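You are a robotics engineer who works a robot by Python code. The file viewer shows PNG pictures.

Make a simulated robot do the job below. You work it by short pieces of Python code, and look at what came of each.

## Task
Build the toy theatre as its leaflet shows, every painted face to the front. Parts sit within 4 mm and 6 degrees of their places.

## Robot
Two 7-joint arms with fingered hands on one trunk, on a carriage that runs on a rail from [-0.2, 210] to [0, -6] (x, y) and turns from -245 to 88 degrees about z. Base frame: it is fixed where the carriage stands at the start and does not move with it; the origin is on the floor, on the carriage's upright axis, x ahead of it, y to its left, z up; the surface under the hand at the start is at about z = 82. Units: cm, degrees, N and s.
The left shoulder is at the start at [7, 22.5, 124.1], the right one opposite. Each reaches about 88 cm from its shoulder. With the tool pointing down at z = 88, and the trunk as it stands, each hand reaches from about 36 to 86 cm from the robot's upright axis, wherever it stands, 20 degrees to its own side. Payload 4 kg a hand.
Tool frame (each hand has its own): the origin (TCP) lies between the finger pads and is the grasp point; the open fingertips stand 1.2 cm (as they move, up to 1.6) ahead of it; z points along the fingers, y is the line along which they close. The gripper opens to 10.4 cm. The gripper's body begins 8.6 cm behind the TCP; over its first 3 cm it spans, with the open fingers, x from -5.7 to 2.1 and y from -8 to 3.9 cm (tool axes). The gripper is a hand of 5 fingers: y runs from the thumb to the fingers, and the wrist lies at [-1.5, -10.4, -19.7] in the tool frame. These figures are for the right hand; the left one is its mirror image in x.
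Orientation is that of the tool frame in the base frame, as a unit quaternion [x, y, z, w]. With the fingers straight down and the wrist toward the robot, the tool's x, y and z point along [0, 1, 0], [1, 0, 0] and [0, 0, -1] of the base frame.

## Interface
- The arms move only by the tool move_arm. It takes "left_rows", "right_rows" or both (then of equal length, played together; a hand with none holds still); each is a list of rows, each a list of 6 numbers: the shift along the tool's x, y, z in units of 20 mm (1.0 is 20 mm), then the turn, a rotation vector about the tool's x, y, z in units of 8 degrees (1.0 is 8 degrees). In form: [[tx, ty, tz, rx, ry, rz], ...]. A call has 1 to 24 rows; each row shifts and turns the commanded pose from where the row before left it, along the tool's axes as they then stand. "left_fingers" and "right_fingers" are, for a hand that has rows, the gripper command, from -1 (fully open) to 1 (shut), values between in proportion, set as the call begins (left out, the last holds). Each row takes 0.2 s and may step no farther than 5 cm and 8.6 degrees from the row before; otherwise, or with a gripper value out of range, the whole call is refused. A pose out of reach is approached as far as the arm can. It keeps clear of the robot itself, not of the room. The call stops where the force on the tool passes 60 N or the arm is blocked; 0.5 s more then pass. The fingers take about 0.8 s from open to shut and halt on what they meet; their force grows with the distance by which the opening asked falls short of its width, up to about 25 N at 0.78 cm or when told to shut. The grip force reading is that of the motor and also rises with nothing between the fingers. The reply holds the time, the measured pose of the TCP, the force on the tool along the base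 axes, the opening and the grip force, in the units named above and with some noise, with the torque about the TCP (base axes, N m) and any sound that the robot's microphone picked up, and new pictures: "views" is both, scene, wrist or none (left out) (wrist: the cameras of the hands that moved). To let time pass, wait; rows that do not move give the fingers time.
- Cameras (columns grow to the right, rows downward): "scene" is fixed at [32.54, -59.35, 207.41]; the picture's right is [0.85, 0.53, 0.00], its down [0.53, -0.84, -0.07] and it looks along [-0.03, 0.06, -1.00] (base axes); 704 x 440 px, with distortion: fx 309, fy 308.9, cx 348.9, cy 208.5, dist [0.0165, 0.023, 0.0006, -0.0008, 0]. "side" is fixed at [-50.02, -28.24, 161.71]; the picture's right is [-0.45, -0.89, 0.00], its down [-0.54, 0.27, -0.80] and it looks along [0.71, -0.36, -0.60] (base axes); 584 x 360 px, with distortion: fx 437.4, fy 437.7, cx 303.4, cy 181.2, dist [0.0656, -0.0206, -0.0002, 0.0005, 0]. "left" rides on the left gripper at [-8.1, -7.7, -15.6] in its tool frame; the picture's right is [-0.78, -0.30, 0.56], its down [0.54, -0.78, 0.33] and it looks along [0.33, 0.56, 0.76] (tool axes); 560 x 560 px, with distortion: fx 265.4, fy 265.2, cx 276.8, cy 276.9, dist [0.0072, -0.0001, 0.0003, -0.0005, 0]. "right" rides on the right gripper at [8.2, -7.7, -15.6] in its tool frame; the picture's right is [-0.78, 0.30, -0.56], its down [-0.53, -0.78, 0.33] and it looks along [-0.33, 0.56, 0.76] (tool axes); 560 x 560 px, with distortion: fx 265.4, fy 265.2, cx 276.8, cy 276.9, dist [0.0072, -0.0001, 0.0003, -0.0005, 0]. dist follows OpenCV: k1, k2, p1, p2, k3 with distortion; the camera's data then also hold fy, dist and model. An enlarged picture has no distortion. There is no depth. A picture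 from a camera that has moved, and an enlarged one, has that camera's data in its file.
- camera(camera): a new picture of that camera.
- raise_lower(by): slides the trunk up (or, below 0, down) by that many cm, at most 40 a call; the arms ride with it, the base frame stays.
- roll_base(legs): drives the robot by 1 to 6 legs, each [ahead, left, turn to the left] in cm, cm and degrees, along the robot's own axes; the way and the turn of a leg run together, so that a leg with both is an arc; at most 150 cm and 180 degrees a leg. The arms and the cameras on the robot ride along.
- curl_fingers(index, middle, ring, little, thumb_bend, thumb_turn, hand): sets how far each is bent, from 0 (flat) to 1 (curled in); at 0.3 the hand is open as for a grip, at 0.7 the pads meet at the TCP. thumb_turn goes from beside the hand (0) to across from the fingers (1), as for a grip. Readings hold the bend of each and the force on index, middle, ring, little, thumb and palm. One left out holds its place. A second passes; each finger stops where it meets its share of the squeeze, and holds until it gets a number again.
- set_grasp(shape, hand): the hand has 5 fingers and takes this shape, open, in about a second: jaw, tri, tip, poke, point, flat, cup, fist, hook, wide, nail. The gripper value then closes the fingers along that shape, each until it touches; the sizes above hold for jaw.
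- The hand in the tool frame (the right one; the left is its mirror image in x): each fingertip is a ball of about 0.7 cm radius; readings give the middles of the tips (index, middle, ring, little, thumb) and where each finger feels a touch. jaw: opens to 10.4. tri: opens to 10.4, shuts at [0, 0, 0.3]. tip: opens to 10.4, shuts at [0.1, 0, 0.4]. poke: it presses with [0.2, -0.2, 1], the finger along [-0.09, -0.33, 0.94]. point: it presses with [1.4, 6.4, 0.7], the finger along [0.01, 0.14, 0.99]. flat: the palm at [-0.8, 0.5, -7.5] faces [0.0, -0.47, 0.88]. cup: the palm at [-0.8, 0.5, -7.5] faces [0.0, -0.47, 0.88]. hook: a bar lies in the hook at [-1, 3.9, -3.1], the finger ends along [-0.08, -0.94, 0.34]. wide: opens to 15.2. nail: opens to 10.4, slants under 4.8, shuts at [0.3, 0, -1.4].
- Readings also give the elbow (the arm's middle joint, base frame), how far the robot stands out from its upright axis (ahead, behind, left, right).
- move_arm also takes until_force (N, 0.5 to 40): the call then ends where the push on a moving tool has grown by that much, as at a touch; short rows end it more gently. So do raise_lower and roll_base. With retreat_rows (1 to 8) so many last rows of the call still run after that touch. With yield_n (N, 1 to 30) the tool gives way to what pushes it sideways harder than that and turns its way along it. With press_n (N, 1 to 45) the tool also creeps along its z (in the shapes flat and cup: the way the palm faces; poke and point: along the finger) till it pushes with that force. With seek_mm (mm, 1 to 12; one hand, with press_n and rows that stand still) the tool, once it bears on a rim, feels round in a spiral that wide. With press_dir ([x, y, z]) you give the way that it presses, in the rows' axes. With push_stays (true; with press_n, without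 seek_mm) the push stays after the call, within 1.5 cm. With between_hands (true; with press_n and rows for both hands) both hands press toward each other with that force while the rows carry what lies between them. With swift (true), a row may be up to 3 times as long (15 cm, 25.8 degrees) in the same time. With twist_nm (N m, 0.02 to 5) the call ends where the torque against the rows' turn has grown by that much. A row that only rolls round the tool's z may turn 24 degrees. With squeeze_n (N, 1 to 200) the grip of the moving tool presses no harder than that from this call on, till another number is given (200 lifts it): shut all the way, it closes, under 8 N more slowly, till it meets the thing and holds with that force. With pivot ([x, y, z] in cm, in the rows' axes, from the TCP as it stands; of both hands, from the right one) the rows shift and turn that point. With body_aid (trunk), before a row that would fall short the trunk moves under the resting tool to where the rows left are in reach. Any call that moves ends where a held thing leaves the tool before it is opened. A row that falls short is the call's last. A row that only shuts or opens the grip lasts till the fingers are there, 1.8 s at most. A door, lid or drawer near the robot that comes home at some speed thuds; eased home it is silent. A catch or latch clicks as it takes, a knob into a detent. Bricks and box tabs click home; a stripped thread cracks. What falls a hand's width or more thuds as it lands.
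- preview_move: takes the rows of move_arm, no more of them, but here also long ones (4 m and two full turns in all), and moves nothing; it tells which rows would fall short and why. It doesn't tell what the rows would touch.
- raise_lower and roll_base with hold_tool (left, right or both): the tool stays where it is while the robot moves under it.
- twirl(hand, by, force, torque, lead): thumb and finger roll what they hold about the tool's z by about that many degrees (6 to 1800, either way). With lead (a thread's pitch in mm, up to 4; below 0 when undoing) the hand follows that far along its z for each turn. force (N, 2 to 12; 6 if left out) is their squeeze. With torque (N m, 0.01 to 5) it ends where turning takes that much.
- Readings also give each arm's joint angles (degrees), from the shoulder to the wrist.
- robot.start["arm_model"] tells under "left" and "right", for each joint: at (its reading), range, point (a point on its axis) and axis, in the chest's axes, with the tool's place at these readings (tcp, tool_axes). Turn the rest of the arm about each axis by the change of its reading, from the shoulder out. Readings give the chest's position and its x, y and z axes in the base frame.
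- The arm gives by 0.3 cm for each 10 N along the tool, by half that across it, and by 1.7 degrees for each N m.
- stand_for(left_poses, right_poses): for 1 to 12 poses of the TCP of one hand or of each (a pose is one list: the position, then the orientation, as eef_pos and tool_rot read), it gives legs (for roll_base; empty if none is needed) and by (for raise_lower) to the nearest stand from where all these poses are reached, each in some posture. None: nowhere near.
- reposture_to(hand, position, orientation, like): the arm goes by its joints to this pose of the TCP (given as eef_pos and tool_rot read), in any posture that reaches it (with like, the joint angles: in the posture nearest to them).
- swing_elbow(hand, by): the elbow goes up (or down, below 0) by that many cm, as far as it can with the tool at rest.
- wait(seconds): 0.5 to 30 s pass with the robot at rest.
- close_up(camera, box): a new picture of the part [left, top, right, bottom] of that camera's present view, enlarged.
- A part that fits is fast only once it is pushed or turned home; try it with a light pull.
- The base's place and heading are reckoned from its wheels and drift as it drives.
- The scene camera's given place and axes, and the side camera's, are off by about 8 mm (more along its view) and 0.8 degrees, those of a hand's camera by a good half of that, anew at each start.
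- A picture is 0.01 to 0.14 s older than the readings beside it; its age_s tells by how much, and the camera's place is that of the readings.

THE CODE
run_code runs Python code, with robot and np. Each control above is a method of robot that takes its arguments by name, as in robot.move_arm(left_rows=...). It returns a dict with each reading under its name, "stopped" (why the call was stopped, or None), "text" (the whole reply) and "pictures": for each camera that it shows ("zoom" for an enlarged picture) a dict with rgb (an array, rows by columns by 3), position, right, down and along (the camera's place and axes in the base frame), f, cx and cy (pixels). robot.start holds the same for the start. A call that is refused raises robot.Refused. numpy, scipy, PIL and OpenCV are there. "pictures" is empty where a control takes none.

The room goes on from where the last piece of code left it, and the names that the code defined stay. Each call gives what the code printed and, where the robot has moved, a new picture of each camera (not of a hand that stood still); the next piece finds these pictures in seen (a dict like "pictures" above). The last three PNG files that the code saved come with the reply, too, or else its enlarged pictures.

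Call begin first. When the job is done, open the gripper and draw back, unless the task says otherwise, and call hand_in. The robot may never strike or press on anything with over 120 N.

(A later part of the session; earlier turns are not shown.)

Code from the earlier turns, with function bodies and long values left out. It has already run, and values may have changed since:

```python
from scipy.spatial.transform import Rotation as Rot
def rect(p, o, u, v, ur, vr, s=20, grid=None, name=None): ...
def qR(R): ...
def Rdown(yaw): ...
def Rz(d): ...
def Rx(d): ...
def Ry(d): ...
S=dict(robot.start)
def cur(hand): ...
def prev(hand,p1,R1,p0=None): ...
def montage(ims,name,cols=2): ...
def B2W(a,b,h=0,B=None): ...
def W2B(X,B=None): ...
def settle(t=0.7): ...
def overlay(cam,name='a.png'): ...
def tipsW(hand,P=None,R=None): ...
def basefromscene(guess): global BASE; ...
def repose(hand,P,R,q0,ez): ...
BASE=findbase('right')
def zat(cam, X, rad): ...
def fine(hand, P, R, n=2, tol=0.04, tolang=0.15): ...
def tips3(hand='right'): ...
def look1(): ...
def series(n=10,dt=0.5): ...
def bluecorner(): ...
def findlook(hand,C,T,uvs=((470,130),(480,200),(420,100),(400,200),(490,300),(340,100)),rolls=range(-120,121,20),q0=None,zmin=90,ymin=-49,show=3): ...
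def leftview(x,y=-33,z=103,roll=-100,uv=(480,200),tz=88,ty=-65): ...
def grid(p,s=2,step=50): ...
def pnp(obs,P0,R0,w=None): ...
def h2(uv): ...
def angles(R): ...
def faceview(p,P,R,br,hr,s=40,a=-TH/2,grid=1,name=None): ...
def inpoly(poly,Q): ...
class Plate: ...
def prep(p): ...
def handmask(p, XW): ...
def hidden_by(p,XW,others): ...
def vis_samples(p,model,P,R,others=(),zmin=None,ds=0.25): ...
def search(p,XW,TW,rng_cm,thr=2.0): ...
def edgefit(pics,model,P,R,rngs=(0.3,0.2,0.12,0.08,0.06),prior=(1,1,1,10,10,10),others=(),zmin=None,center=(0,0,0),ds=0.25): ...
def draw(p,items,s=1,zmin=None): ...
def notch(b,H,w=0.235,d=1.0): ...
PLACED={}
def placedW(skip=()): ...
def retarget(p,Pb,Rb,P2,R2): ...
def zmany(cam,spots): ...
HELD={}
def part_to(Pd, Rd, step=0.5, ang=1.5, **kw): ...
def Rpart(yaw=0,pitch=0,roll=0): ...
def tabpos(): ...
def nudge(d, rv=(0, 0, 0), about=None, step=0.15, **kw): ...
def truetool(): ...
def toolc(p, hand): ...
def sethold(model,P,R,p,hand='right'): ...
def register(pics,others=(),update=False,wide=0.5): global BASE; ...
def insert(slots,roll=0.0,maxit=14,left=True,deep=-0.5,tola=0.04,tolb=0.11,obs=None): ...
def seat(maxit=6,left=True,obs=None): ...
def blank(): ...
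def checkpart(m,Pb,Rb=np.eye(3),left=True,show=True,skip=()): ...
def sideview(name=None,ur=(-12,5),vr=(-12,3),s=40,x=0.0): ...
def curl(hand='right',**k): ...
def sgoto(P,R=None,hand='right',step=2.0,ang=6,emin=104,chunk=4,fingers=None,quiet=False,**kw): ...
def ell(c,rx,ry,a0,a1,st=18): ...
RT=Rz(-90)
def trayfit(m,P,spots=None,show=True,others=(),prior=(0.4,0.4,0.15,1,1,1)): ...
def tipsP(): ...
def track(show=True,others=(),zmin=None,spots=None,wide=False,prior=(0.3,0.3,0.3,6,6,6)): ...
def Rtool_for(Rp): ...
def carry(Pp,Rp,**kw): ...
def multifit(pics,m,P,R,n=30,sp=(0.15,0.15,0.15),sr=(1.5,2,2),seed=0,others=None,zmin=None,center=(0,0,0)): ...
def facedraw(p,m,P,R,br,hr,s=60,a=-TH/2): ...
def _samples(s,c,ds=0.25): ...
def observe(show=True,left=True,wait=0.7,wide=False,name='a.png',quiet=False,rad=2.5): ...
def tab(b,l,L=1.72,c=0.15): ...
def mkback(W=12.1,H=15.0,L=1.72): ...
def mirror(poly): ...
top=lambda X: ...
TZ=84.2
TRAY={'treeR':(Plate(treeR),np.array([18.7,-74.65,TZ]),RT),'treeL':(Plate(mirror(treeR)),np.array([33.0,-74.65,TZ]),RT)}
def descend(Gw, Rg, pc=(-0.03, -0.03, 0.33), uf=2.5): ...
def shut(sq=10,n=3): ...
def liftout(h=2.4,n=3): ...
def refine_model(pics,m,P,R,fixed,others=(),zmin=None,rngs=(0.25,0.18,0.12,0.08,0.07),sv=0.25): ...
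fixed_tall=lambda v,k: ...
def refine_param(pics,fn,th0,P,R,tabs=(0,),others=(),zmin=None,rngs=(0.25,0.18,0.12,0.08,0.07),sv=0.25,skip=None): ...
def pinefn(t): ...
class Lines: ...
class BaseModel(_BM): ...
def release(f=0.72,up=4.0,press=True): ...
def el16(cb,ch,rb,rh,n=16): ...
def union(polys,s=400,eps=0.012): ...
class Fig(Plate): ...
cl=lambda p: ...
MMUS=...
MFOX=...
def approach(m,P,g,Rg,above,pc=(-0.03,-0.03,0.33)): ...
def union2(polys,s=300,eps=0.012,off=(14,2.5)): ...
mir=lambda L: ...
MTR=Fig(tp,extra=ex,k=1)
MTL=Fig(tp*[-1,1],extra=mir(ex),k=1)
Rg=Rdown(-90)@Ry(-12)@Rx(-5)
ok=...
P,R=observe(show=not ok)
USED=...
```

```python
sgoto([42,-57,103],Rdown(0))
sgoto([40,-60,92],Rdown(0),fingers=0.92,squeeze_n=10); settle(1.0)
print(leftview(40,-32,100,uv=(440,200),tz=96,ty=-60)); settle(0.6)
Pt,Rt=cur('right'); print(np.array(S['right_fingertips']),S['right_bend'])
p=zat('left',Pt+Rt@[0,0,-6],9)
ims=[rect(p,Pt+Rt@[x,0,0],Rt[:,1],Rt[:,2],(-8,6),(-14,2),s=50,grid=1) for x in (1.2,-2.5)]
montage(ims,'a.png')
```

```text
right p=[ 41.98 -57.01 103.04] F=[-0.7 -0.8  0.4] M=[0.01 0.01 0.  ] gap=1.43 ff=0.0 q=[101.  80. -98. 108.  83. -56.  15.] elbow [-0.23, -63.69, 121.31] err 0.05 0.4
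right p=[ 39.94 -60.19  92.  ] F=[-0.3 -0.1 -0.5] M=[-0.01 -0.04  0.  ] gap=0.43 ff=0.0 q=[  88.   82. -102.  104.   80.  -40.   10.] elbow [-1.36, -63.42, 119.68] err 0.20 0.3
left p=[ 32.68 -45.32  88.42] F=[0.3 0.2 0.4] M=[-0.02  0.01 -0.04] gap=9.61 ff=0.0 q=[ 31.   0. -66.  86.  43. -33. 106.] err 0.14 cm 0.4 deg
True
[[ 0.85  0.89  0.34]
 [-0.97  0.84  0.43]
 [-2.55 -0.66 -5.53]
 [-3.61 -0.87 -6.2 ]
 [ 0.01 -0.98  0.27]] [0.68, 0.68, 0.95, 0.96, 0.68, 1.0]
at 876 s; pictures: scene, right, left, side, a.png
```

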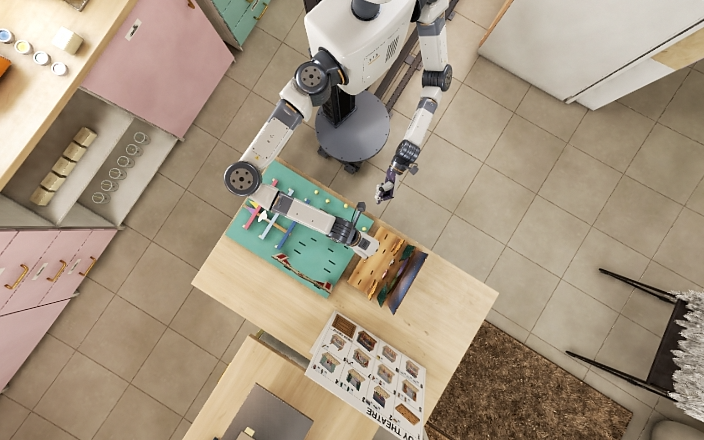

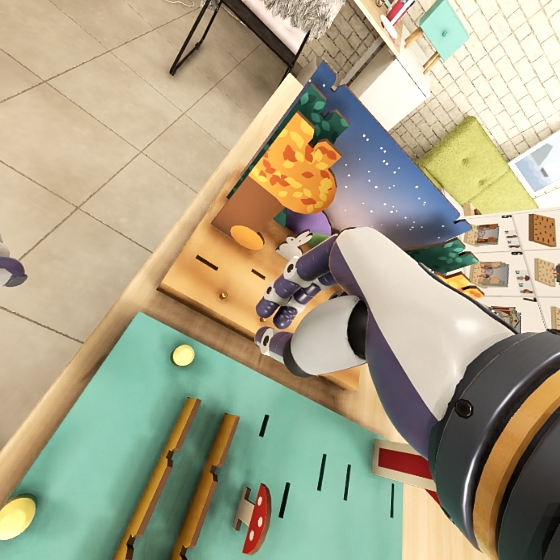

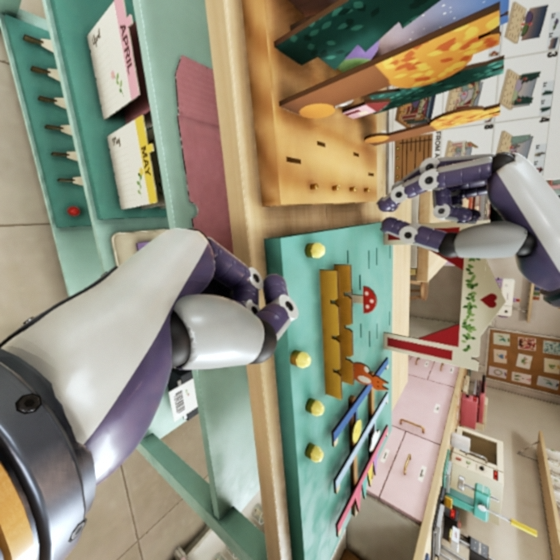

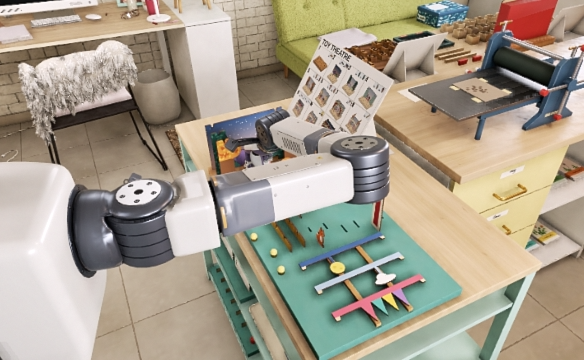

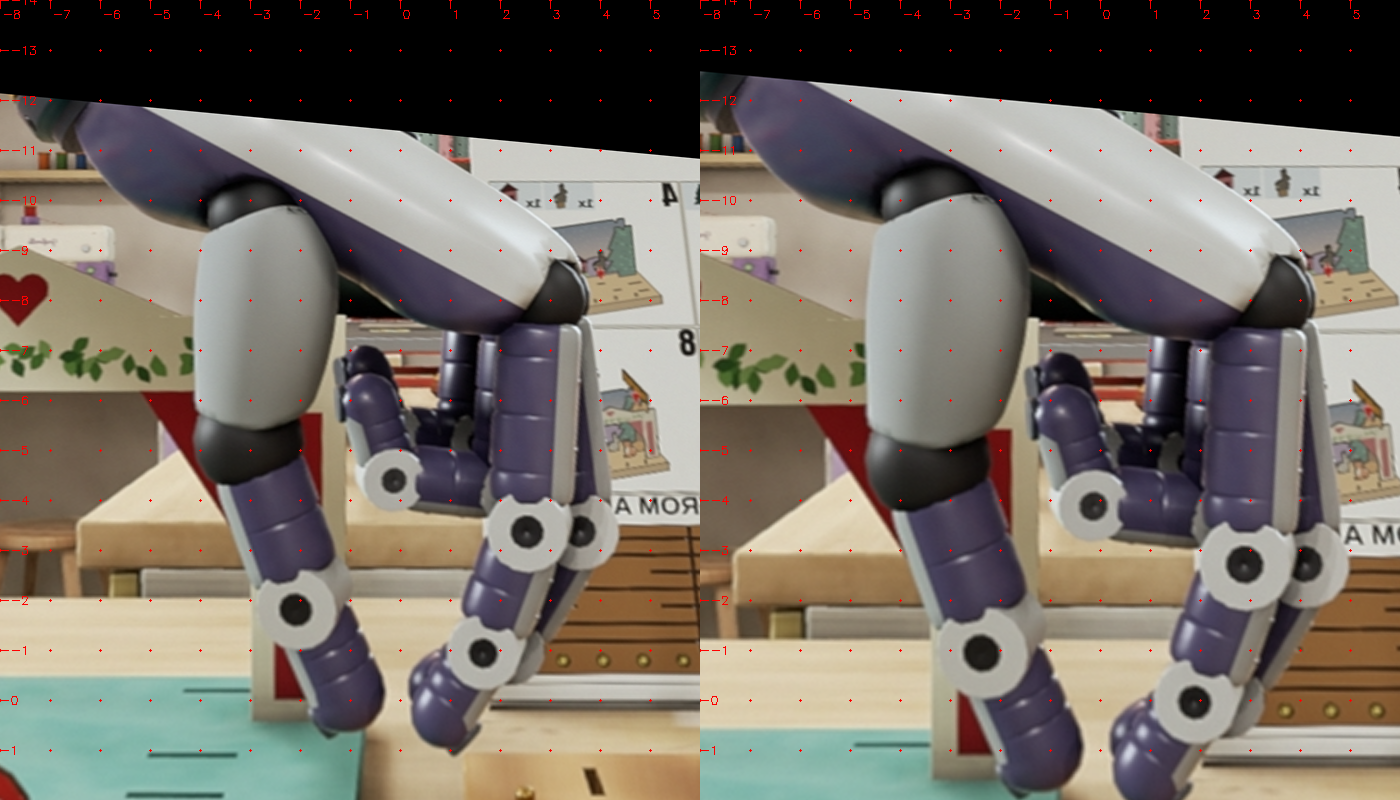

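```python
def handcaps(op=0.0):
    # op: how far each tip has moved outward from the 0.92 shape (cm)
    o=lambda k:np.array([0,op*k,0]); A=np.array
    F=[[A([.85,.89,.34])+o(1),A([.85,1.65,-1.05])+o(.85),A([.9,2.5,-3.45])+o(.5),A([1.1,3.0,-8.2])],
       [A([-.95,.84,.43])+o(1),A([-.95,2.25,-.75])+o(.85),A([-.95,3.8,-3.15])+o(.5),A([-.9,3.3,-8.3])],
       [A([-2.55,-.66,-5.53]),A([-2.6,-.1,-3.95]),A([-2.7,2.5,-3.9]),A([-2.8,2.8,-8.0])],
       [A([-3.6,-.87,-6.2]),A([-3.8,-.3,-4.6]),A([-4.2,1.8,-4.6]),A([-4.7,1.8,-8.3])]]
    caps=[(f[i],f[i+1],0.72 if i==0 else 0.85) for f in F for i in range(3)]
    T=[A([0,-.98,.27])-o(1),A([0,-2.1,-1.75])-o(.8),A([0,-3.1,-4.9])-o(.4),A([0,-2.7,-9.8])]
    caps+=[(T[0],T[1],.8),(T[1],T[2],.95),(T[2],T[3],1.5)]
    for x in (0.6,-1.8,-4.2): caps+=[(A([x,2.3,-8.8]),A([x*0.8-0.3,-6,-13]),1.6)]
    caps+=[(A([-1.5,-6,-13.5]),A([-1.5,-10.4,-19.7]),4.2),(A([8.2,-7.7,-15.6]),A([8.5,-8.5,-17]),2.0),(A([8.2,-8.5,-17]),A([0,-10,-18]),1.0)]
    Q=[];Rr=[];I=[]
    for k,(a,b,r) in enumerate(caps):
        n=max(2,int(np.linalg.norm(b-a)/0.4)); Q+=[a+(b-a)*u for u in np.linspace(0,1,n)]; Rr+=[r]*n; I+=[k]*n
    return np.array(Q),np.array(Rr),np.array(I)
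def pdist(m,X):
    a=m.poly; d=np.roll(a,-1,0)-a; u=np.clip(((X[:,None,1:]-a[None])*d[None]).sum(2)/np.maximum((d*d).sum(1),1e-9),0,1); e=np.linalg.norm(X[:,None,1:]-a[None]-u[...,None]*d[None],axis=2).min(1)
    e=np.where(inpoly(a,X[:,1:]),0,e); return np.hypot(e,np.maximum(np.abs(X[:,0])-m.t/2,0))
R0T=Rdown(0)
def clear(Tb,Rb,op=0.0,parts=None,H=None):
    Q,Rr,I=H or handcaps(op); X=Tb+Q@Rb.T; out=[]
    for n,(m,P,R) in (parts or PLACED).items():
        d=pdist(m,(X-P)@R)-Rr; j=d.argmin(); out.append((round(float(d[j]),2),n,int(I[j])))
    out.append((round(float((X[:,2]-Rr).min()),2),'floor',0))
    return sorted(out)
for name,Pb,gs,leans in (('fox',[-4.5,4.8,0],([0,-0.25,4.0],[0,0.3,2.2],[0,0,2.8]),(0,10,15,20,25,30)),('mush',[-4.5,-4.8,0],([0,0,3.0],[0,0.4,2.9]),(-20,-25,-30,-35,-40,-45))):
    for g in gs:
        for ln in leans:
            Rb=R0T@Ry(ln)@Rx(-5); Tb=np.array(Pb)+g-Rb@[-0.03,-0.03,0.33]
            print(name,g,ln,'seat',clear(Tb,Rb,-0.2)[0],'hover',min(clear(Tb+[0,0,z],Rb,-0.2)[0] for z in (1,2.3)),'open',clear(Tb,Rb,0.45)[0],'up',min(clear(Tb-Rb[:,2]*z,Rb,0.45)[0] for z in (1,2,3,4)))
blank()
```

```text
fox [0, -0.25, 4.0] 0 seat (-0.85, 'treeL', 2) hover (-0.85, 'treeL', 2) open (-0.85, 'treeL', 2) up (-0.85, 'treeL', 1)
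fox [0, -0.25, 4.0] 10 seat (0.12, 'treeL', 2) hover (-0.19, 'treeL', 2) open (0.12, 'treeL', 2) up (0.17, 'treeL', 2)
fox [0, -0.25, 4.0] 15 seat (0.68, 'treeL', 2) hover (0.18, 'treeL', 1) open (0.49, 'rab', 4) up (0.72, 'treeL', 2)
fox [0, -0.25, 4.0] 20 seat (0.77, 'rab', 4) hover (0.46, 'treeL', 1) open (0.44, 'rab', 4) up (0.92, 'rab', 4)
fox [0, -0.25, 4.0] 25 seat (0.65, 'treeR', 17) hover (0.72, 'treeL', 1) open (0.38, 'rab', 4) up (0.18, 'treeR', 17)
fox [0, -0.25, 4.0] 30 seat (0.26, 'treeR', 17) hover (0.11, 'treeR', 17) open (0.26, 'treeR', 17) up (-0.59, 'treeR', 17)
fox [0, 0.3, 2.2] 0 seat (-1.09, 'treeL', 15) hover (-1.05, 'treeL', 15) open (-1.09, 'treeL', 15) up (-0.97, 'treeL', 15)
fox [0, 0.3, 2.2] 10 seat (-0.17, 'treeL', 2) hover (-0.49, 'treeL', 2) open (-0.27, 'rab', 4) up (-0.13, 'treeL', 2)
fox [0, 0.3, 2.2] 15 seat (0.05, 'rab', 4) hover (0.04, 'treeL', 2) open (-0.27, 'rab', 4) up (0.16, 'rab', 4)
fox [0, 0.3, 2.2] 20 seat (0.05, 'rab', 4) hover (0.36, 'rab', 4) open (-0.27, 'rab', 4) up (0.12, 'rab', 4)
fox [0, 0.3, 2.2] 25 seat (0.05, 'rab', 4) hover (0.27, 'rab', 4) open (-0.27, 'rab', 4) up (0.02, 'treeR', 17)
fox [0, 0.3, 2.2] 30 seat (0.07, 'rab', 4) hover (0.23, 'rab', 4) open (-0.25, 'rab', 4) up (-0.68, 'treeR', 17)
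fox [0, 0, 2.8] 0 seat (-1.05, 'treeL', 15) hover (-0.85, 'treeL', 2) open (-1.05, 'treeL', 15) up (-0.85, 'treeL', 1)
fox [0, 0, 2.8] 10 seat (0.03, 'treeL', 2) hover (-0.26, 'treeL', 2) open (-0.02, 'rab', 4) up (0.07, 'treeL', 2)
fox [0, 0, 2.8] 15 seat (0.25, 'rab', 4) hover (0.2, 'treeL', 2) open (0.0, 'rab', 4) up (0.46, 'rab', 4)
fox [0, 0, 2.8] 20 seat (0.17, 'rab', 4) hover (0.59, 'treeL', 2) open (-0.08, 'rab', 4) up (0.39, 'rab', 4)
fox [0, 0, 2.8] 25 seat (0.17, 'rab', 4) hover (0.61, 'rab', 4) open (-0.08, 'rab', 4) up (-0.0, 'treeR', 17)
fox [0, 0, 2.8] 30 seat (0.23, 'rab', 4) hover (0.35, 'treeR', 17) open (-0.0, 'rab', 4) up (-0.7, 'treeR', 17)
mush [0, 0, 3.0] -20 seat (-0.72, 'treeR', 17) hover (-0.85, 'treeR', 7) open (-0.72, 'treeR', 17) up (-0.46, 'treeR', 8)
mush [0, 0, 3.0] -25 seat (-0.19, 'treeR', 10) hover (-0.76, 'treeR', 7) open (-0.19, 'treeR', 10) up (-0.11, 'treeR', 10)
mush [0, 0, 3.0] -30 seat (-0.2, 'treeR', 10) hover (-0.33, 'treeR', 7) open (-0.2, 'treeR', 10) up (-0.11, 'treeR', 10)
mush [0, 0, 3.0] -35 seat (-0.1, 'treeR', 10) hover (-0.2, 'treeR', 10) open (-0.1, 'treeR', 10) up (0.16, 'treeR', 10)
mush [0, 0, 3.0] -40 seat (0.24, 'treeR', 10) hover (0.07, 'treeR', 10) open (0.24, 'treeR', 10) up (0.2, 'treeL', 15)
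mush [0, 0, 3.0] -45 seat (0.64, 'house', 4) hover (0.53, 'treeR', 10) open (0.48, 'house', 4) up (-0.59, 'treeL', 15)
mush [0, 0.4, 2.9] -20 seat (-0.49, 'treeR', 17) hover (-0.78, 'treeR', 7) open (-0.49, 'treeR', 17) up (-0.11, 'treeR', 10)
mush [0, 0.4, 2.9] -25 seat (-0.2, 'treeR', 10) hover (-0.35, 'treeR', 7) open (-0.2, 'treeR', 10) up (-0.12, 'treeR', 10)
mush [0, 0.4, 2.9] -30 seat (-0.12, 'treeR', 10) hover (-0.2, 'treeR', 10) open (-0.12, 'treeR', 10) up (0.03, 'treeR', 10)
mush [0, 0.4, 2.9] -35 seat (0.16, 'treeR', 10) hover (-0.02, 'treeR', 10) open (0.16, 'treeR', 10) up (0.48, 'treeR', 10)
mush [0, 0.4, 2.9] -40 seat (0.59, 'treeR', 10) hover (0.4, 'treeR', 10) open (0.44, 'house', 4) up (-0.13, 'treeL', 15)
mush [0, 0.4, 2.9] -45 seat (0.53, 'house', 4) hover (0.91, 'treeR', 10) open (0.26, 'house', 4) up (-0.74, 'treeL', 2)
at 876 s; pictures: a.png
```

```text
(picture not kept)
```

```python
def clearW(Pw,Rw,op=0.0,parts=None): return clear(W2B(Pw),Rz(-BASE[3])@Rw,op,parts)
Pb=np.array([-4.5,-4.8,0])
for ln in (-36,-38,-40,-42):
  for g in ([0,0.4,3.05],[0,0.6,3.0]):
    Rb=R0T@Ry(ln)@Rx(-6); Tb=Pb+g-Rb@[-0.03,-0.03,0.33]
    print(ln,g,'seat',clear(Tb,Rb,-0.2)[:2],'hover',min(clear(Tb+[0,0,z],Rb,-0.2)[0] for z in (1,2.2)),'open',clear(Tb,Rb,0.35)[0],'up',min(clear(Tb+np.array([0,0.3,1])*z,Rb,0.35)[0] for z in (0.7,1.4,2.1)))
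Rg=Rdown(-90)@Ry(-39)@Rx(-6)
for z in (92,87.6):
    print(clearW(np.array([29.2,-66.6,z]),Rg)[:2]); print(prev('right',[29.2,-66.6,z],Rg)[:300])
Rg=Rdown(-90)@Ry(20)@Rx(-5)
for z in (93,88.6): print(prev('right',[16.2,-66.6,z],Rg)[:300])
blank()
```

```text
-36 [0, 0.4, 3.05] seat [(0.25, 'treeR', 10), (0.96, 'house', 4)] hover (0.1, 'treeR', 10) open (0.25, 'treeR', 10) up (0.29, 'treeR', 10)
-36 [0, 0.6, 3.0] seat [(0.41, 'treeR', 10), (0.86, 'house', 4)] hover (0.24, 'treeR', 10) open (0.41, 'treeR', 10) up (0.45, 'treeR', 10)
-38 [0, 0.4, 3.05] seat [(0.42, 'treeR', 10), (0.89, 'house', 4)] hover (0.26, 'treeR', 10) open (0.42, 'treeR', 10) up (0.47, 'treeR', 10)
-38 [0, 0.6, 3.0] seat [(0.59, 'treeR', 10), (0.8, 'house', 4)] hover (0.42, 'treeR', 10) open (0.59, 'treeR', 10) up (0.64, 'treeR', 10)
-40 [0, 0.4, 3.05] seat [(0.61, 'treeR', 10), (0.83, 'house', 4)] hover (0.43, 'treeR', 10) open (0.61, 'treeR', 10) up (0.66, 'treeR', 10)
-40 [0, 0.6, 3.0] seat [(0.75, 'house', 4), (0.79, 'treeR', 10)] hover (0.61, 'treeR', 10) open (0.54, 'house', 4) up (0.84, 'treeR', 10)
-42 [0, 0.4, 3.05] seat [(0.76, 'house', 4), (0.81, 'treeR', 10)] hover (0.62, 'treeR', 10) open (0.56, 'house', 4) up (0.86, 'treeR', 10)
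-42 [0, 0.6, 3.0] seat [(0.7, 'house', 4), (0.99, 'treeR', 10)] hover (0.81, 'treeR', 10) open (0.48, 'house', 4) up (0.82, 'treeL', 15)
[(2.21, 'treeL', 19), (6.14, 'floor', 0)]
every row is in reach
right fingertips at the last pose, as now bent (base frame): [[29.7, -67.5, 91.2], [28.3, -67.5, 92.3], [30.7, -65.2, 97.7], [30.3, -65.1, 99.0], [29.0, -65.6, 91.6]]
[(1.74, 'floor', 0), (2.21, 'treeL', 19)]
every row is in reach
right fingertips at the last pose, as now bent (base frame): [[29.7, -67.5, 86.8], [28.3, -67.4, 87.9], [30.7, -65.2, 93.3], [30.3, -65.1, 94.6], [29.0, -65.6, 87.3]]
every row is in reach
right fingertips at the last pose, as now bent (base frame): [[17.1, -67.4, 92.9], [15.5, -67.4, 92.4], [12.0, -65.3, 97.2], [10.8, -65.1, 97.5], [16.4, -65.5, 92.6]]
every row is in reach
right fingertips at the last pose, as now bent (base frame): [[17.1, -67.4, 88.5], [15.5, -67.4, 88.0], [12.0, -65.3, 92.8], [10.8, -65.1, 93.1], [16.4, -65.5, 88.2]]
at 876 s; pictures: scene, side, a.png
```

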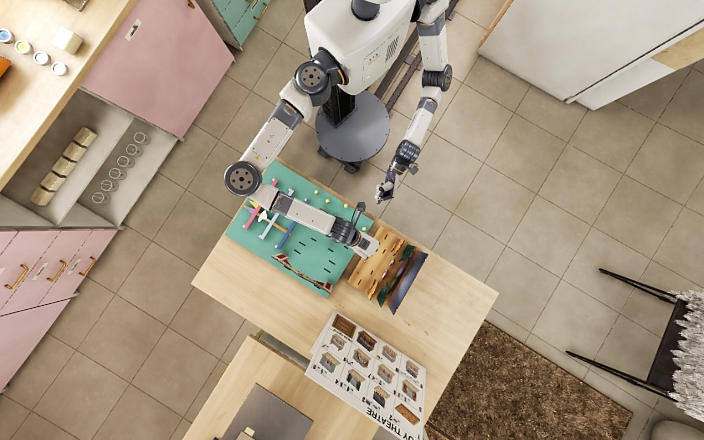

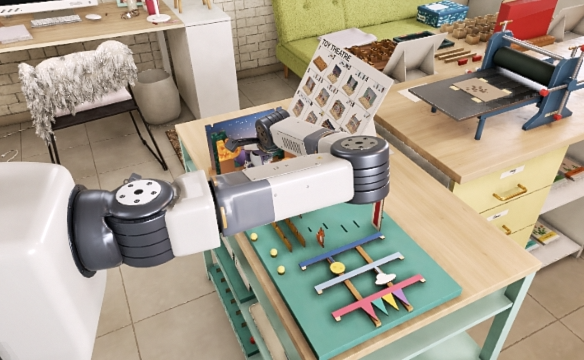

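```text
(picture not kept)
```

```python
def prosfn(t):
    wo,wi,ho,bc,hc,bs,hp=t
    half=[(wi,0)]+tab(10.33,2.4)+[(wo,0),(wo,15)]+notch(10,15)+[(bs,15)]
    inner=[(-bc,ho),(bc,ho),(wi,hc)]
    left=half; right=[(-b,h) for b,h in half][::-1]
    return left+[(0,hp)]+right+[(-wi,hc)]+inner
thq=[12.1,8.55,12.25,4.9,4.5,6.0,17.6]
MP=Fig(prosfn(thq),tabs=(10.33,-10.33),k=1)
print(np.round(MP.poly,2).tolist())
MRAILt=Plate([(-8.3,0),(8.3,0),(8.3,2.3),(-8.3,2.3)])
TRAYW={'pros':(MP,np.array([25.9,-82.15,TZ+.1]),RT),'fox':(MFOX,np.array([16.55,-66.65,TZ+.1]),RT),'mush':(MMUS,np.array([28.65,-66.6,TZ+.1]),RT),'rail1':(MRAILt,np.array([25.85,-59.1,TZ+.1]),RT),'rail2':(MRAILt,np.array([25.85,-62.75,TZ+.1]),RT)}
def allparts(skip=()):
    d={n:v for n,v in PLACED.items() if n not in skip}
    d.update({'t_'+n:(m,W2B(P),Rz(-BASE[3])@R) for n,(m,P,R) in TRAYW.items() if n not in skip}); return d
from scipy.spatial.transform import Slerp
def pathclear(P1,R1,op=0.45,skip=(),held=False,n=12,P0=None,R0=None):
    if P0 is None: P0,R0=cur('right')
    sl=Slerp([0,1],Rot.from_matrix([R0,R1])); parts=allparts(skip); H=handcaps(op); best=None
    if held:
        m=HELD['model']; a=m.poly; d=np.roll(a,-1,0)-a; pts=np.concatenate([a[i]+np.outer(np.linspace(0,1,max(2,int(np.linalg.norm(d[i])/0.4))),d[i]) for i in range(len(a))])
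        Qh=HELD['t']+np.c_[np.zeros(len(pts)),pts]@HELD['R'].T; H=(np.r_[H[0],Qh],np.r_[H[1],np.full(len(Qh),0.18)],np.r_[H[2],np.full(len(Qh),99)])
    for u in np.linspace(0,1,n):
        P=P0+(np.asarray(P1)-P0)*u; R=sl(u).as_matrix(); c=clear(W2B(P),Rz(-BASE[3])@R,parts=parts,H=H)[0]
        if best is None or c<best[0]: best=(c,round(u,2))
    return best
def cgoto(P,R,mn=0.7,skip=(),held=False,op=0.45,**kw):
    c=pathclear(P,R,op,skip,held); print('clear',c)
    if c[0][0]<mn: raise RuntimeError('too close')
    return sgoto(P,R,**kw)
def ccarry(Pp,Rp,mn=0.5,skip=(),**kw):
    Rt=Rp@HELD['R'].T; return cgoto(np.asarray(Pp,float)-Rt@HELD['t'],Rt,mn,skip,True,-0.2,**kw)
print(leftview(45,-29,99,uv=(410,200),ty=-66))
cgoto([33,-64,94],Rdown(-60)@Ry(-12)@Rx(-5),fingers=0.78)
Rg=Rdown(-90)@Ry(-40)@Rx(-6)
cgoto([28.5,-66.5,92],Rg); settle(0.6)
P,R=trayfit(MMUS,TRAY['mush'][1])
```

```text
[[8.55, 0.0], [9.13, 0.0], [9.13, -1.57], [9.28, -1.72], [11.38, -1.72], [11.53, -1.57], [11.53, 0.0], [12.1, 0.0], [12.1, 15.0], [10.51, 15.0], [10.24, 14.55], [10.24, 14.0], [9.76, 14.0], [9.76, 14.55], [9.49, 15.0], [6.0, 15.0], [0.0, 17.6], [-6.0, 15.0], [-9.49, 15.0], [-9.76, 14.55], [-9.76, 14.0], [-10.24, 14.0], [-10.24, 14.55], [-10.51, 15.0], [-12.1, 15.0], [-12.1, 0.0], [-11.53, 0.0], [-11.53, -1.57], [-11.38, -1.72], [-9.28, -1.72], [-9.13, -1.57], [-9.13, 0.0], [-8.55, 0.0], [-8.55, 4.5], [-4.9, 12.25], [4.9, 12.25], [8.55, 4.5]]
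left p=[ 38.58 -41.5   85.84] F=[-0.3  0.   0.8] M=[0.01 0.02 0.02] gap=9.61 ff=0.0 q=[ 39.   8. -70.  83.  58. -30.  94.] err 0.14 cm 0.2 deg
True
clear ((5.48, 'treeL', 4), np.float64(0.0))
right p=[ 32.95 -63.96  94.09] F=[ 0.9 -0.1 -0.4] M=[-0.04  0.02  0.03] gap=1.05 ff=0.1 q=[ 85.  79. -99. 119.  39. -87.  87.] elbow [-0.0, -63.79, 119.51] err 0.11 0.4
clear ((2.49, 't_mush', 0), np.float64(1.0))
right p=[ 28.67 -66.35  91.89] F=[0.4 0.1 0.1] M=[ 0.    0.02 -0.03] gap=1.05 ff=0.0 q=[  86.   61. -107.   95.   54. -115.   92.] elbow [10.26, -62.17, 118.5] err 0.25 0.4
in tray [ 28.74 -66.62  84.3 ] ypr [ 0.29 -0.01  0.14] inl 224/225
at 884 s; pictures: scene, right, left, side, a.png
```

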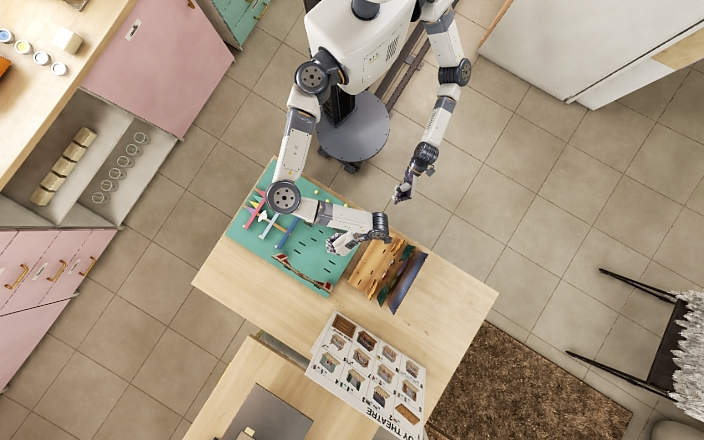

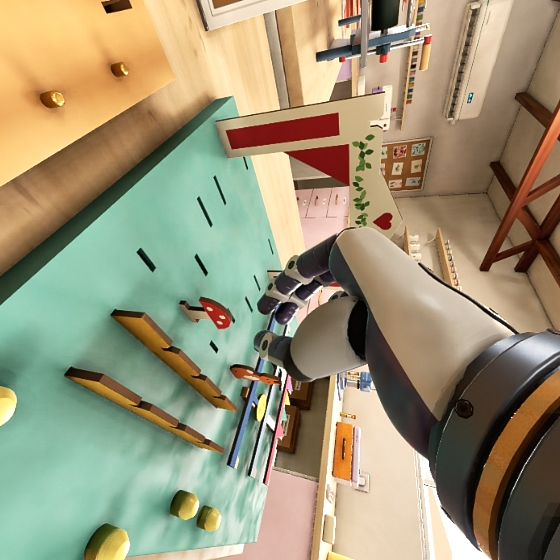

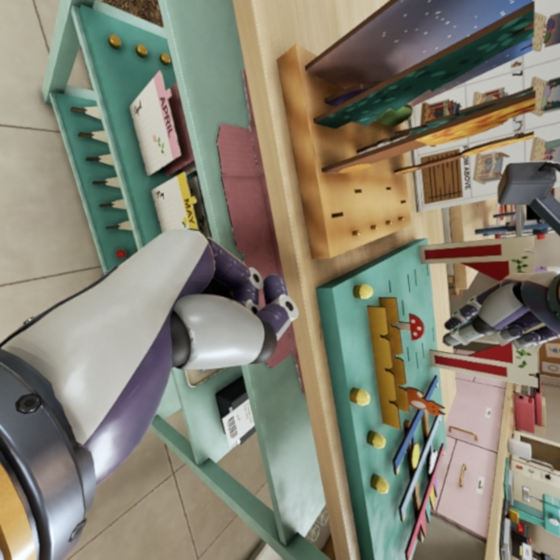

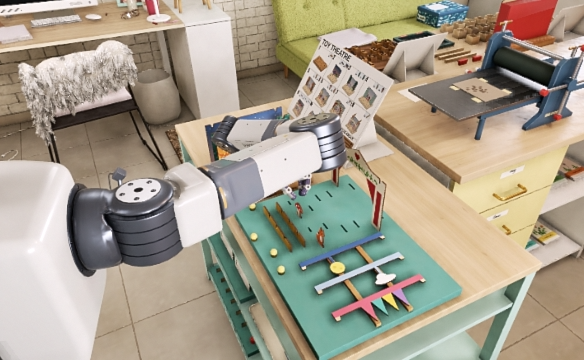

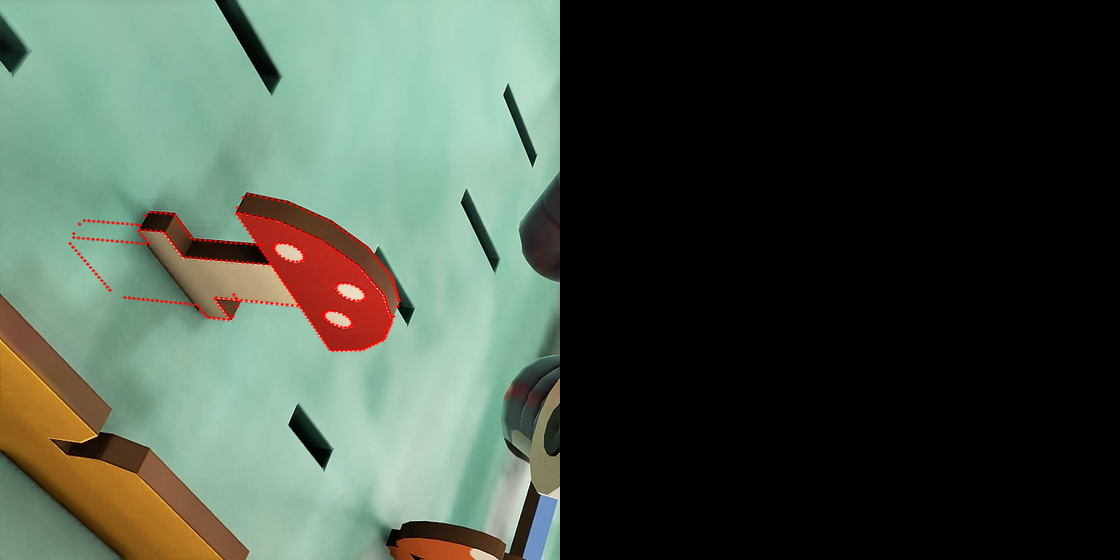

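```python
P,R=approach(MMUS,P,[0,0.55,3.08],Rg,2.6)
```

```text
in tray [ 28.77 -66.59  84.34] ypr [ 0.37 -0.04  0.18] inl 222/224
[[1.22, 1.17, 5.13], [1.38, -0.13, 6.3], [-1.27, 0.46, 5.6]]
in tray [ 28.95 -66.54  84.4 ] ypr [ 0.26 -0.39  0.02] inl 145/147
[[1.27, 1.16, 2.5], [1.42, -0.15, 3.66], [-1.23, 0.47, 2.96]] right p=[ 29.69 -66.61  87.67] F=[-0.6  0.7 -0.7] M=[ 0.05 -0.01 -0.01] gap=1.05 ff=0.0 q=[  82.   57. -110.   89.   54. -110.   94.]
at 888 s; pictures: scene, right, side, a.png
```

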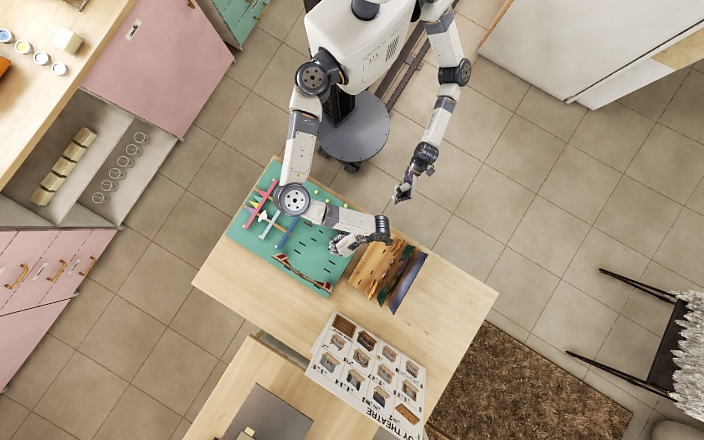

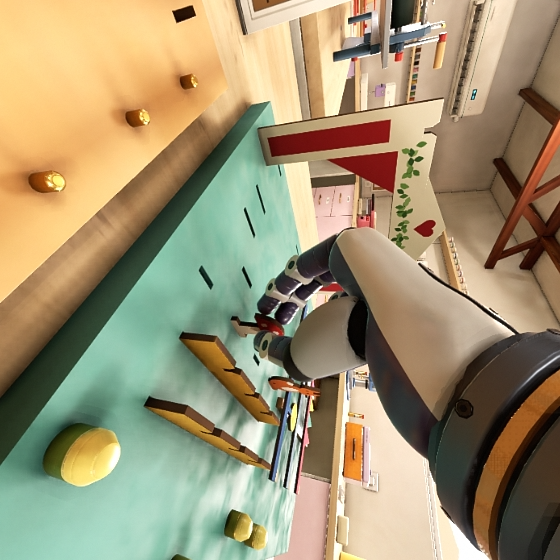

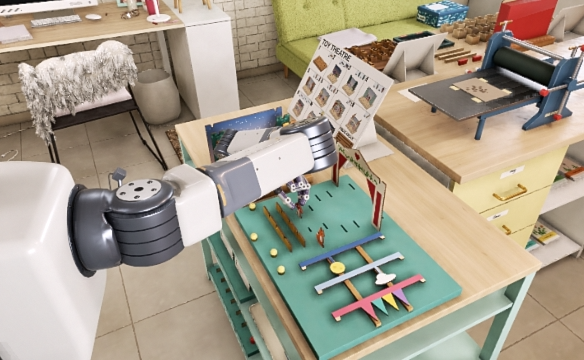

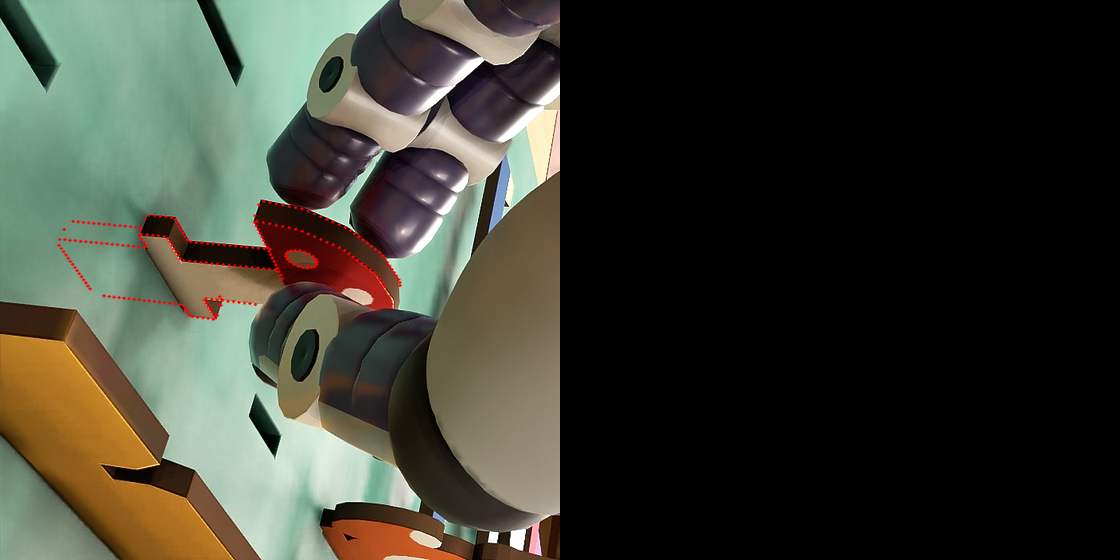

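```python
shut(10)
P,R=track(show=False)
liftout(2.7)
P,R=track(); print(np.round(tipsP()[[0,1,4]],2).tolist())
def slotclear(Pb,zs=(0,1,2.2),op=-0.2):
    Rb=HELD['R'].T; Tb=np.array(Pb,float)-Rb@HELD['t']
    for z in zs: print(z,clear(Tb+[0,0,z],Rb,op)[:3])
slotclear([-4.5,-4.8,0])
```

```text
idx [0.89 0.58 0.45] mid [-0.9   0.6   0.26] th [ 0.04 -0.8   0.19] f [6.5 3.5 9.2] gap 0.11 right p=[ 29.68 -66.63  87.66] F=[-0.5 -0.3  0.5] M=[-0.02  0.01  0.  ] gap=0.11 ff=10.2 q=[  82.   57. -110.   89.   54. -110.   94.]
part [ 28.92 -66.53  84.44] ypr(tray) [ 1.53 -1.22 -0.6 ] inl 110/160
idx [0.89 0.58 0.45] mid [-0.89  0.69  0.4 ] th [ 0.01 -0.85  0.2 ] f [5.5 3.8 9.2] gap 0.11 right p=[ 29.81 -66.83  90.5 ] F=[-0.1  0.1 -0.1] M=[-0.02  0.01  0.02] gap=0.11 ff=9.7 q=[  85.   59. -108.   91.   54. -113.   92.]
part [ 29.04 -66.46  87.14] ypr(tray) [3.36 0.85 1.34] inl 154/159
[[0.89, 1.0, 2.32], [0.88, -0.31, 3.53], [-0.61, 0.5, 2.94]]
0 [(0.6, 'treeR', 10), (0.67, 'house', 4), (1.72, 'floor', 0)]
1 [(0.41, 'treeR', 10), (1.39, 'house', 4), (1.6, 'treeL', 15)]
2.2 [(0.5, 'treeR', 10), (1.74, 'treeL', 15), (1.82, 'house', 1)]
at 895 s; pictures: scene, right, side, a.png
```

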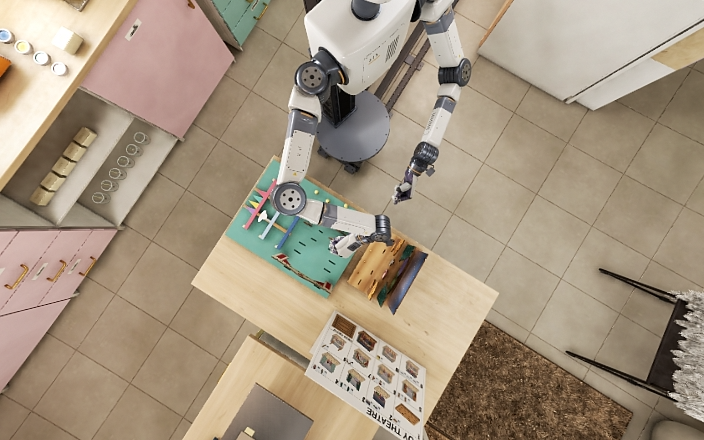

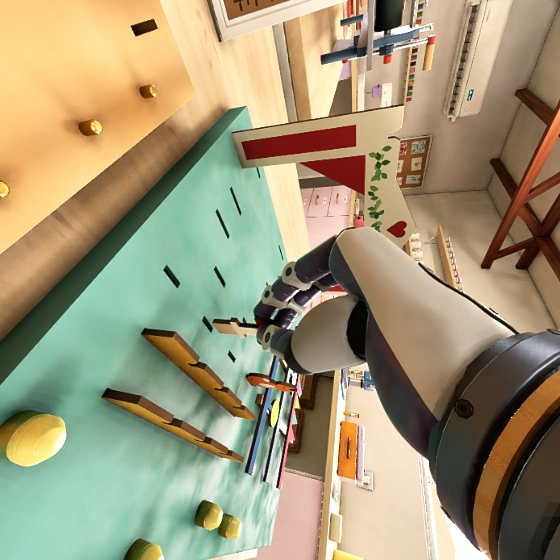

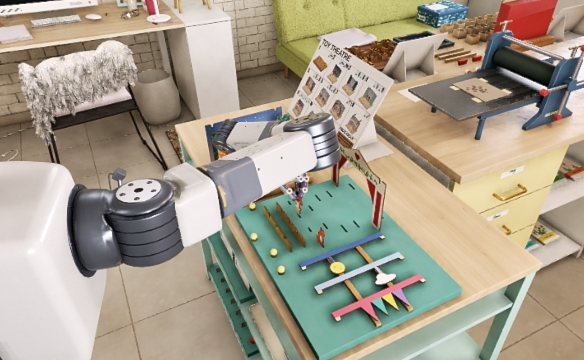

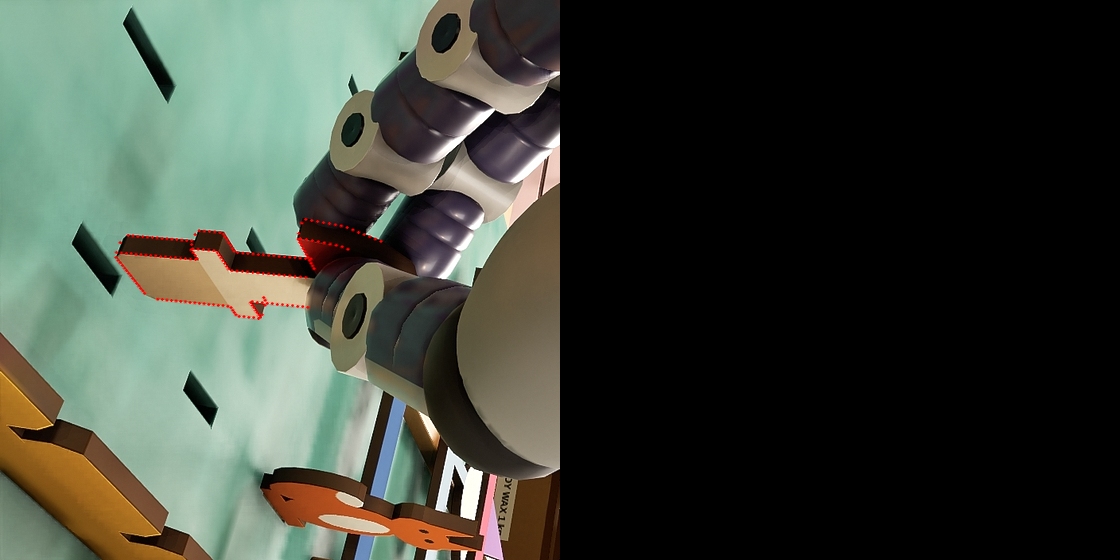

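```python
TRAYW.pop('mush',None)
ccarry([29.5,-68,87.8],Rz(-70))
ccarry([33,-69,89],Rz(-30))
ccarry([41,-69,88.6],Rz(0))
ccarry(B2W(-7.0,-4.5,3.0),Rpart())
P,R=observe()
slotclear([-4.5,-4.8,0])
```

```text
clear ((0.98, 'floor', 0), np.float64(0.0))
right p=[ 30.01 -67.96  90.7 ] F=[ 0.2 -0.6  0.5] M=[0.03 0.03 0.02] gap=0.11 ff=10.2 q=[  87.   63. -112.  100.   42. -108.   83.] elbow [9.53, -62.34, 118.56] err 0.32 0.3
clear ((1.21, 'floor', 0), np.float64(0.0))
right p=[ 33.6  -68.44  92.17] F=[0.4 0.8 0.2] M=[-0.03 -0.01  0.01] gap=0.04 ff=9.7 q=[  93.   75. -118.  115.   21.  -82.   62.] elbow [2.45, -63.42, 120.16] err 0.16 0.4
clear ((2.29, 'floor', 0), np.float64(1.0))
right p=[ 41.19 -68.35  91.85] F=[0.4 0.4 0.3] M=[0.02 0.02 0.01] gap=0.04 ff=10.7 q=[  93.   78. -119.  109.   14.  -49.   45.] elbow [0.76, -63.68, 120.45] err 0.08 0.5
clear ((1.1, 'floor', 0), np.float64(1.0))
right p=[ 46.01 -69.28  90.62] F=[0.3 0.1 0.3] M=[0.02 0.   0.01] gap=0.04 ff=10.0 q=[  91.   69. -119.   99.   15.  -46.   47.] elbow [5.97, -63.54, 120.53] err 0.27 0.4
base [ 52.7  -64.76  84.44   1.24] inl r 268/268 l 349/383 off [ 0.08 -0.17 -0.06]
part [-6.98 -5.28  2.89] ypr [-1.4   1.27 -1.43] inl 558/612 tabs [array([-7.02, -5.32,  1.17])] TCP in part [0.04 1.02 3.32]
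0 [(0.9, 'house', 4), (0.97, 'treeR', 10), (1.58, 'treeL', 15)]
1 [(0.8, 'treeR', 10), (1.45, 'treeL', 15), (1.56, 'house', 4)]
2.2 [(0.93, 'treeR', 10), (1.62, 'treeL', 15), (2.11, 'house', 1)]
at 903 s; pictures: scene, right, side, a.png
```

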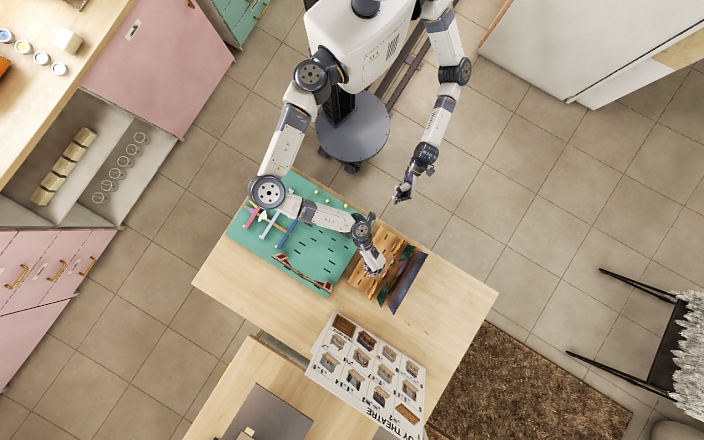

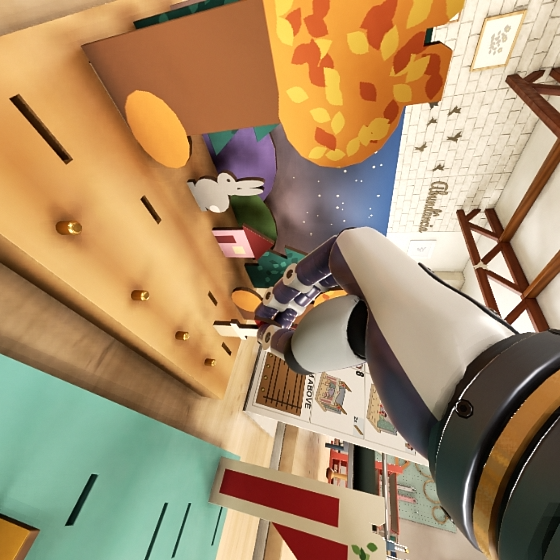

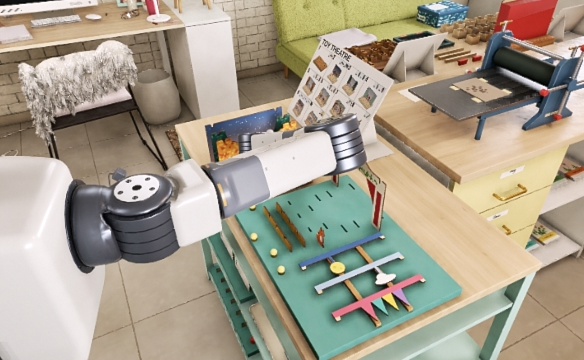

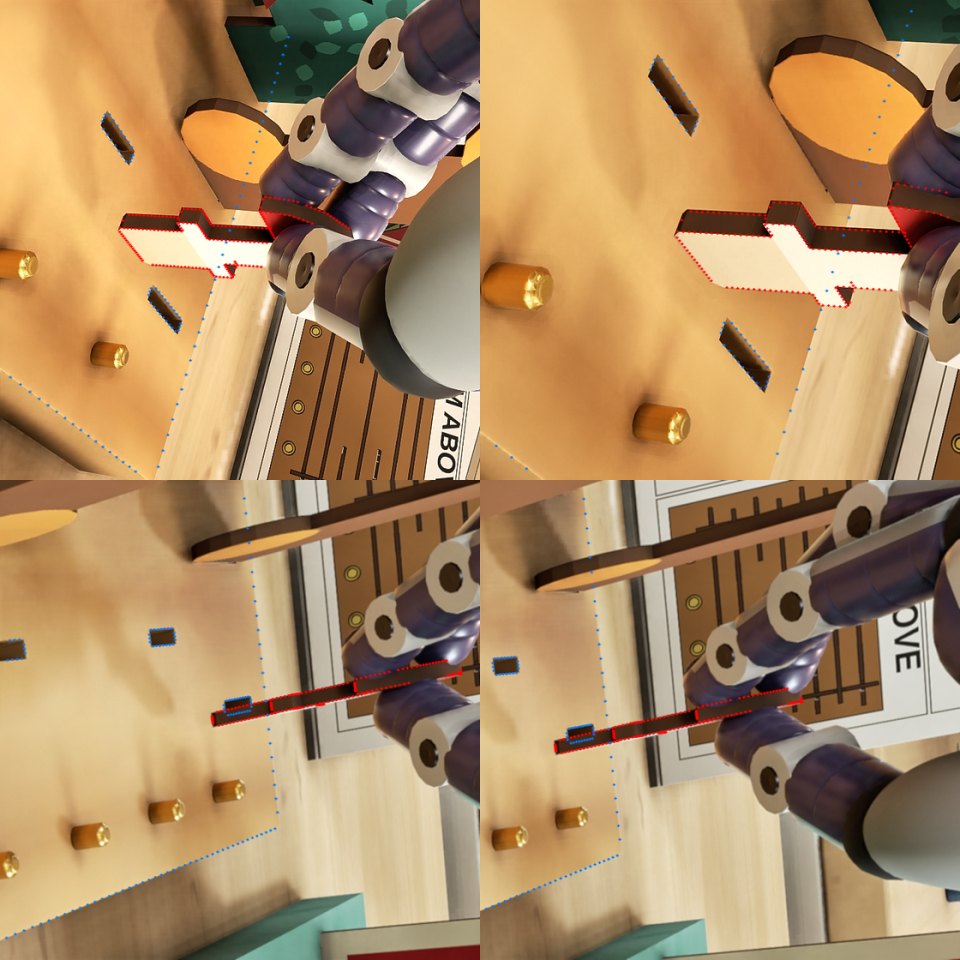

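```python
part_to(B2W(-6.8,-4.7,2.5),Rpart(),until_force=2.0)
P,R=observe(show=False)
part_to(B2W(-4.5,-4.75,2.25),Rpart(),until_force=2.0)
P,R=observe(show=False)
ok=insert(['fig6R'],roll=0,tolb=0.06); print(ok)
if ok: ok=seat(); print(ok)
P,R=observe()
```

```text
base [ 52.69 -64.9   84.56   1.19] inl r 272/272 l 360/383 off [ 0.1  -0.05 -0.18]
part [-6.78 -4.69  2.42] ypr [ 0.41 -0.    0.39] inl 495/530 tabs [array([-6.78, -4.67,  0.7 ])] TCP in part [0.05 1.01 3.31]
base [ 52.79 -64.83  84.45   1.17] inl r 200/203 l 329/357 off [-0.   -0.13 -0.07]
part [-4.5  -4.72  2.18] ypr [-0.11 -0.03  0.32] inl 497/527 tabs [array([-4.5 , -4.71,  0.46])] TCP in part [0.05 1.02 3.32]
0 ea [-0.] eb [-0.09] h [0.46] ypr [-0.11 -0.03  0.32] q 0.94 grip [0.05 1.02 3.32] F [-0.1 -0.2  0.2]
1 ea [0.02] eb [0.04] h [0.22] ypr [-0.17 -0.    0.32] q 0.91 grip [0.05 1.02 3.3 ] F [0.5 0.4 0.1]
2 ea [-0.02] eb [-0.01] h [-0.35] ypr [-0.05 -0.22 -0.62] q 0.93 grip [0.06 1.01 3.32] F [ 0.1 -0.5 -0.5]
3 ea [-0.02] eb [0.01] h [-0.72] ypr [-0.18  0.06  0.34] q 0.93 grip [0.06 1.01 3.3 ] F [ 0.5  0.2 -0.7]
True
0 h [1.] ypr [-0.18  0.06  0.34] grip [0.06 1.01 3.3 ] F [ 0.5  0.2 -0.7]
1 h [0.36] ypr [0.55 1.07 0.02] grip [0.08 1.02 3.29] F [-0.7 -0.1  0.1]
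2 h [0.03] ypr [ 0.27 -0.41 -0.9 ] grip [0.09 0.97 3.3 ] F [ 0.2 -0.6  0.2]
True
base [ 52.68 -64.92  84.45   1.15] inl r 141/141 l 313/354 off [ 0.11 -0.02 -0.06]
part [-4.52 -4.78  0.03] ypr [ 0.26 -0.47 -0.94] inl 336/368 tabs [array([-4.5 , -4.81, -1.69])] TCP in part [0.09 0.97 3.31]
at 916 s; pictures: scene, right, side, a.png
```

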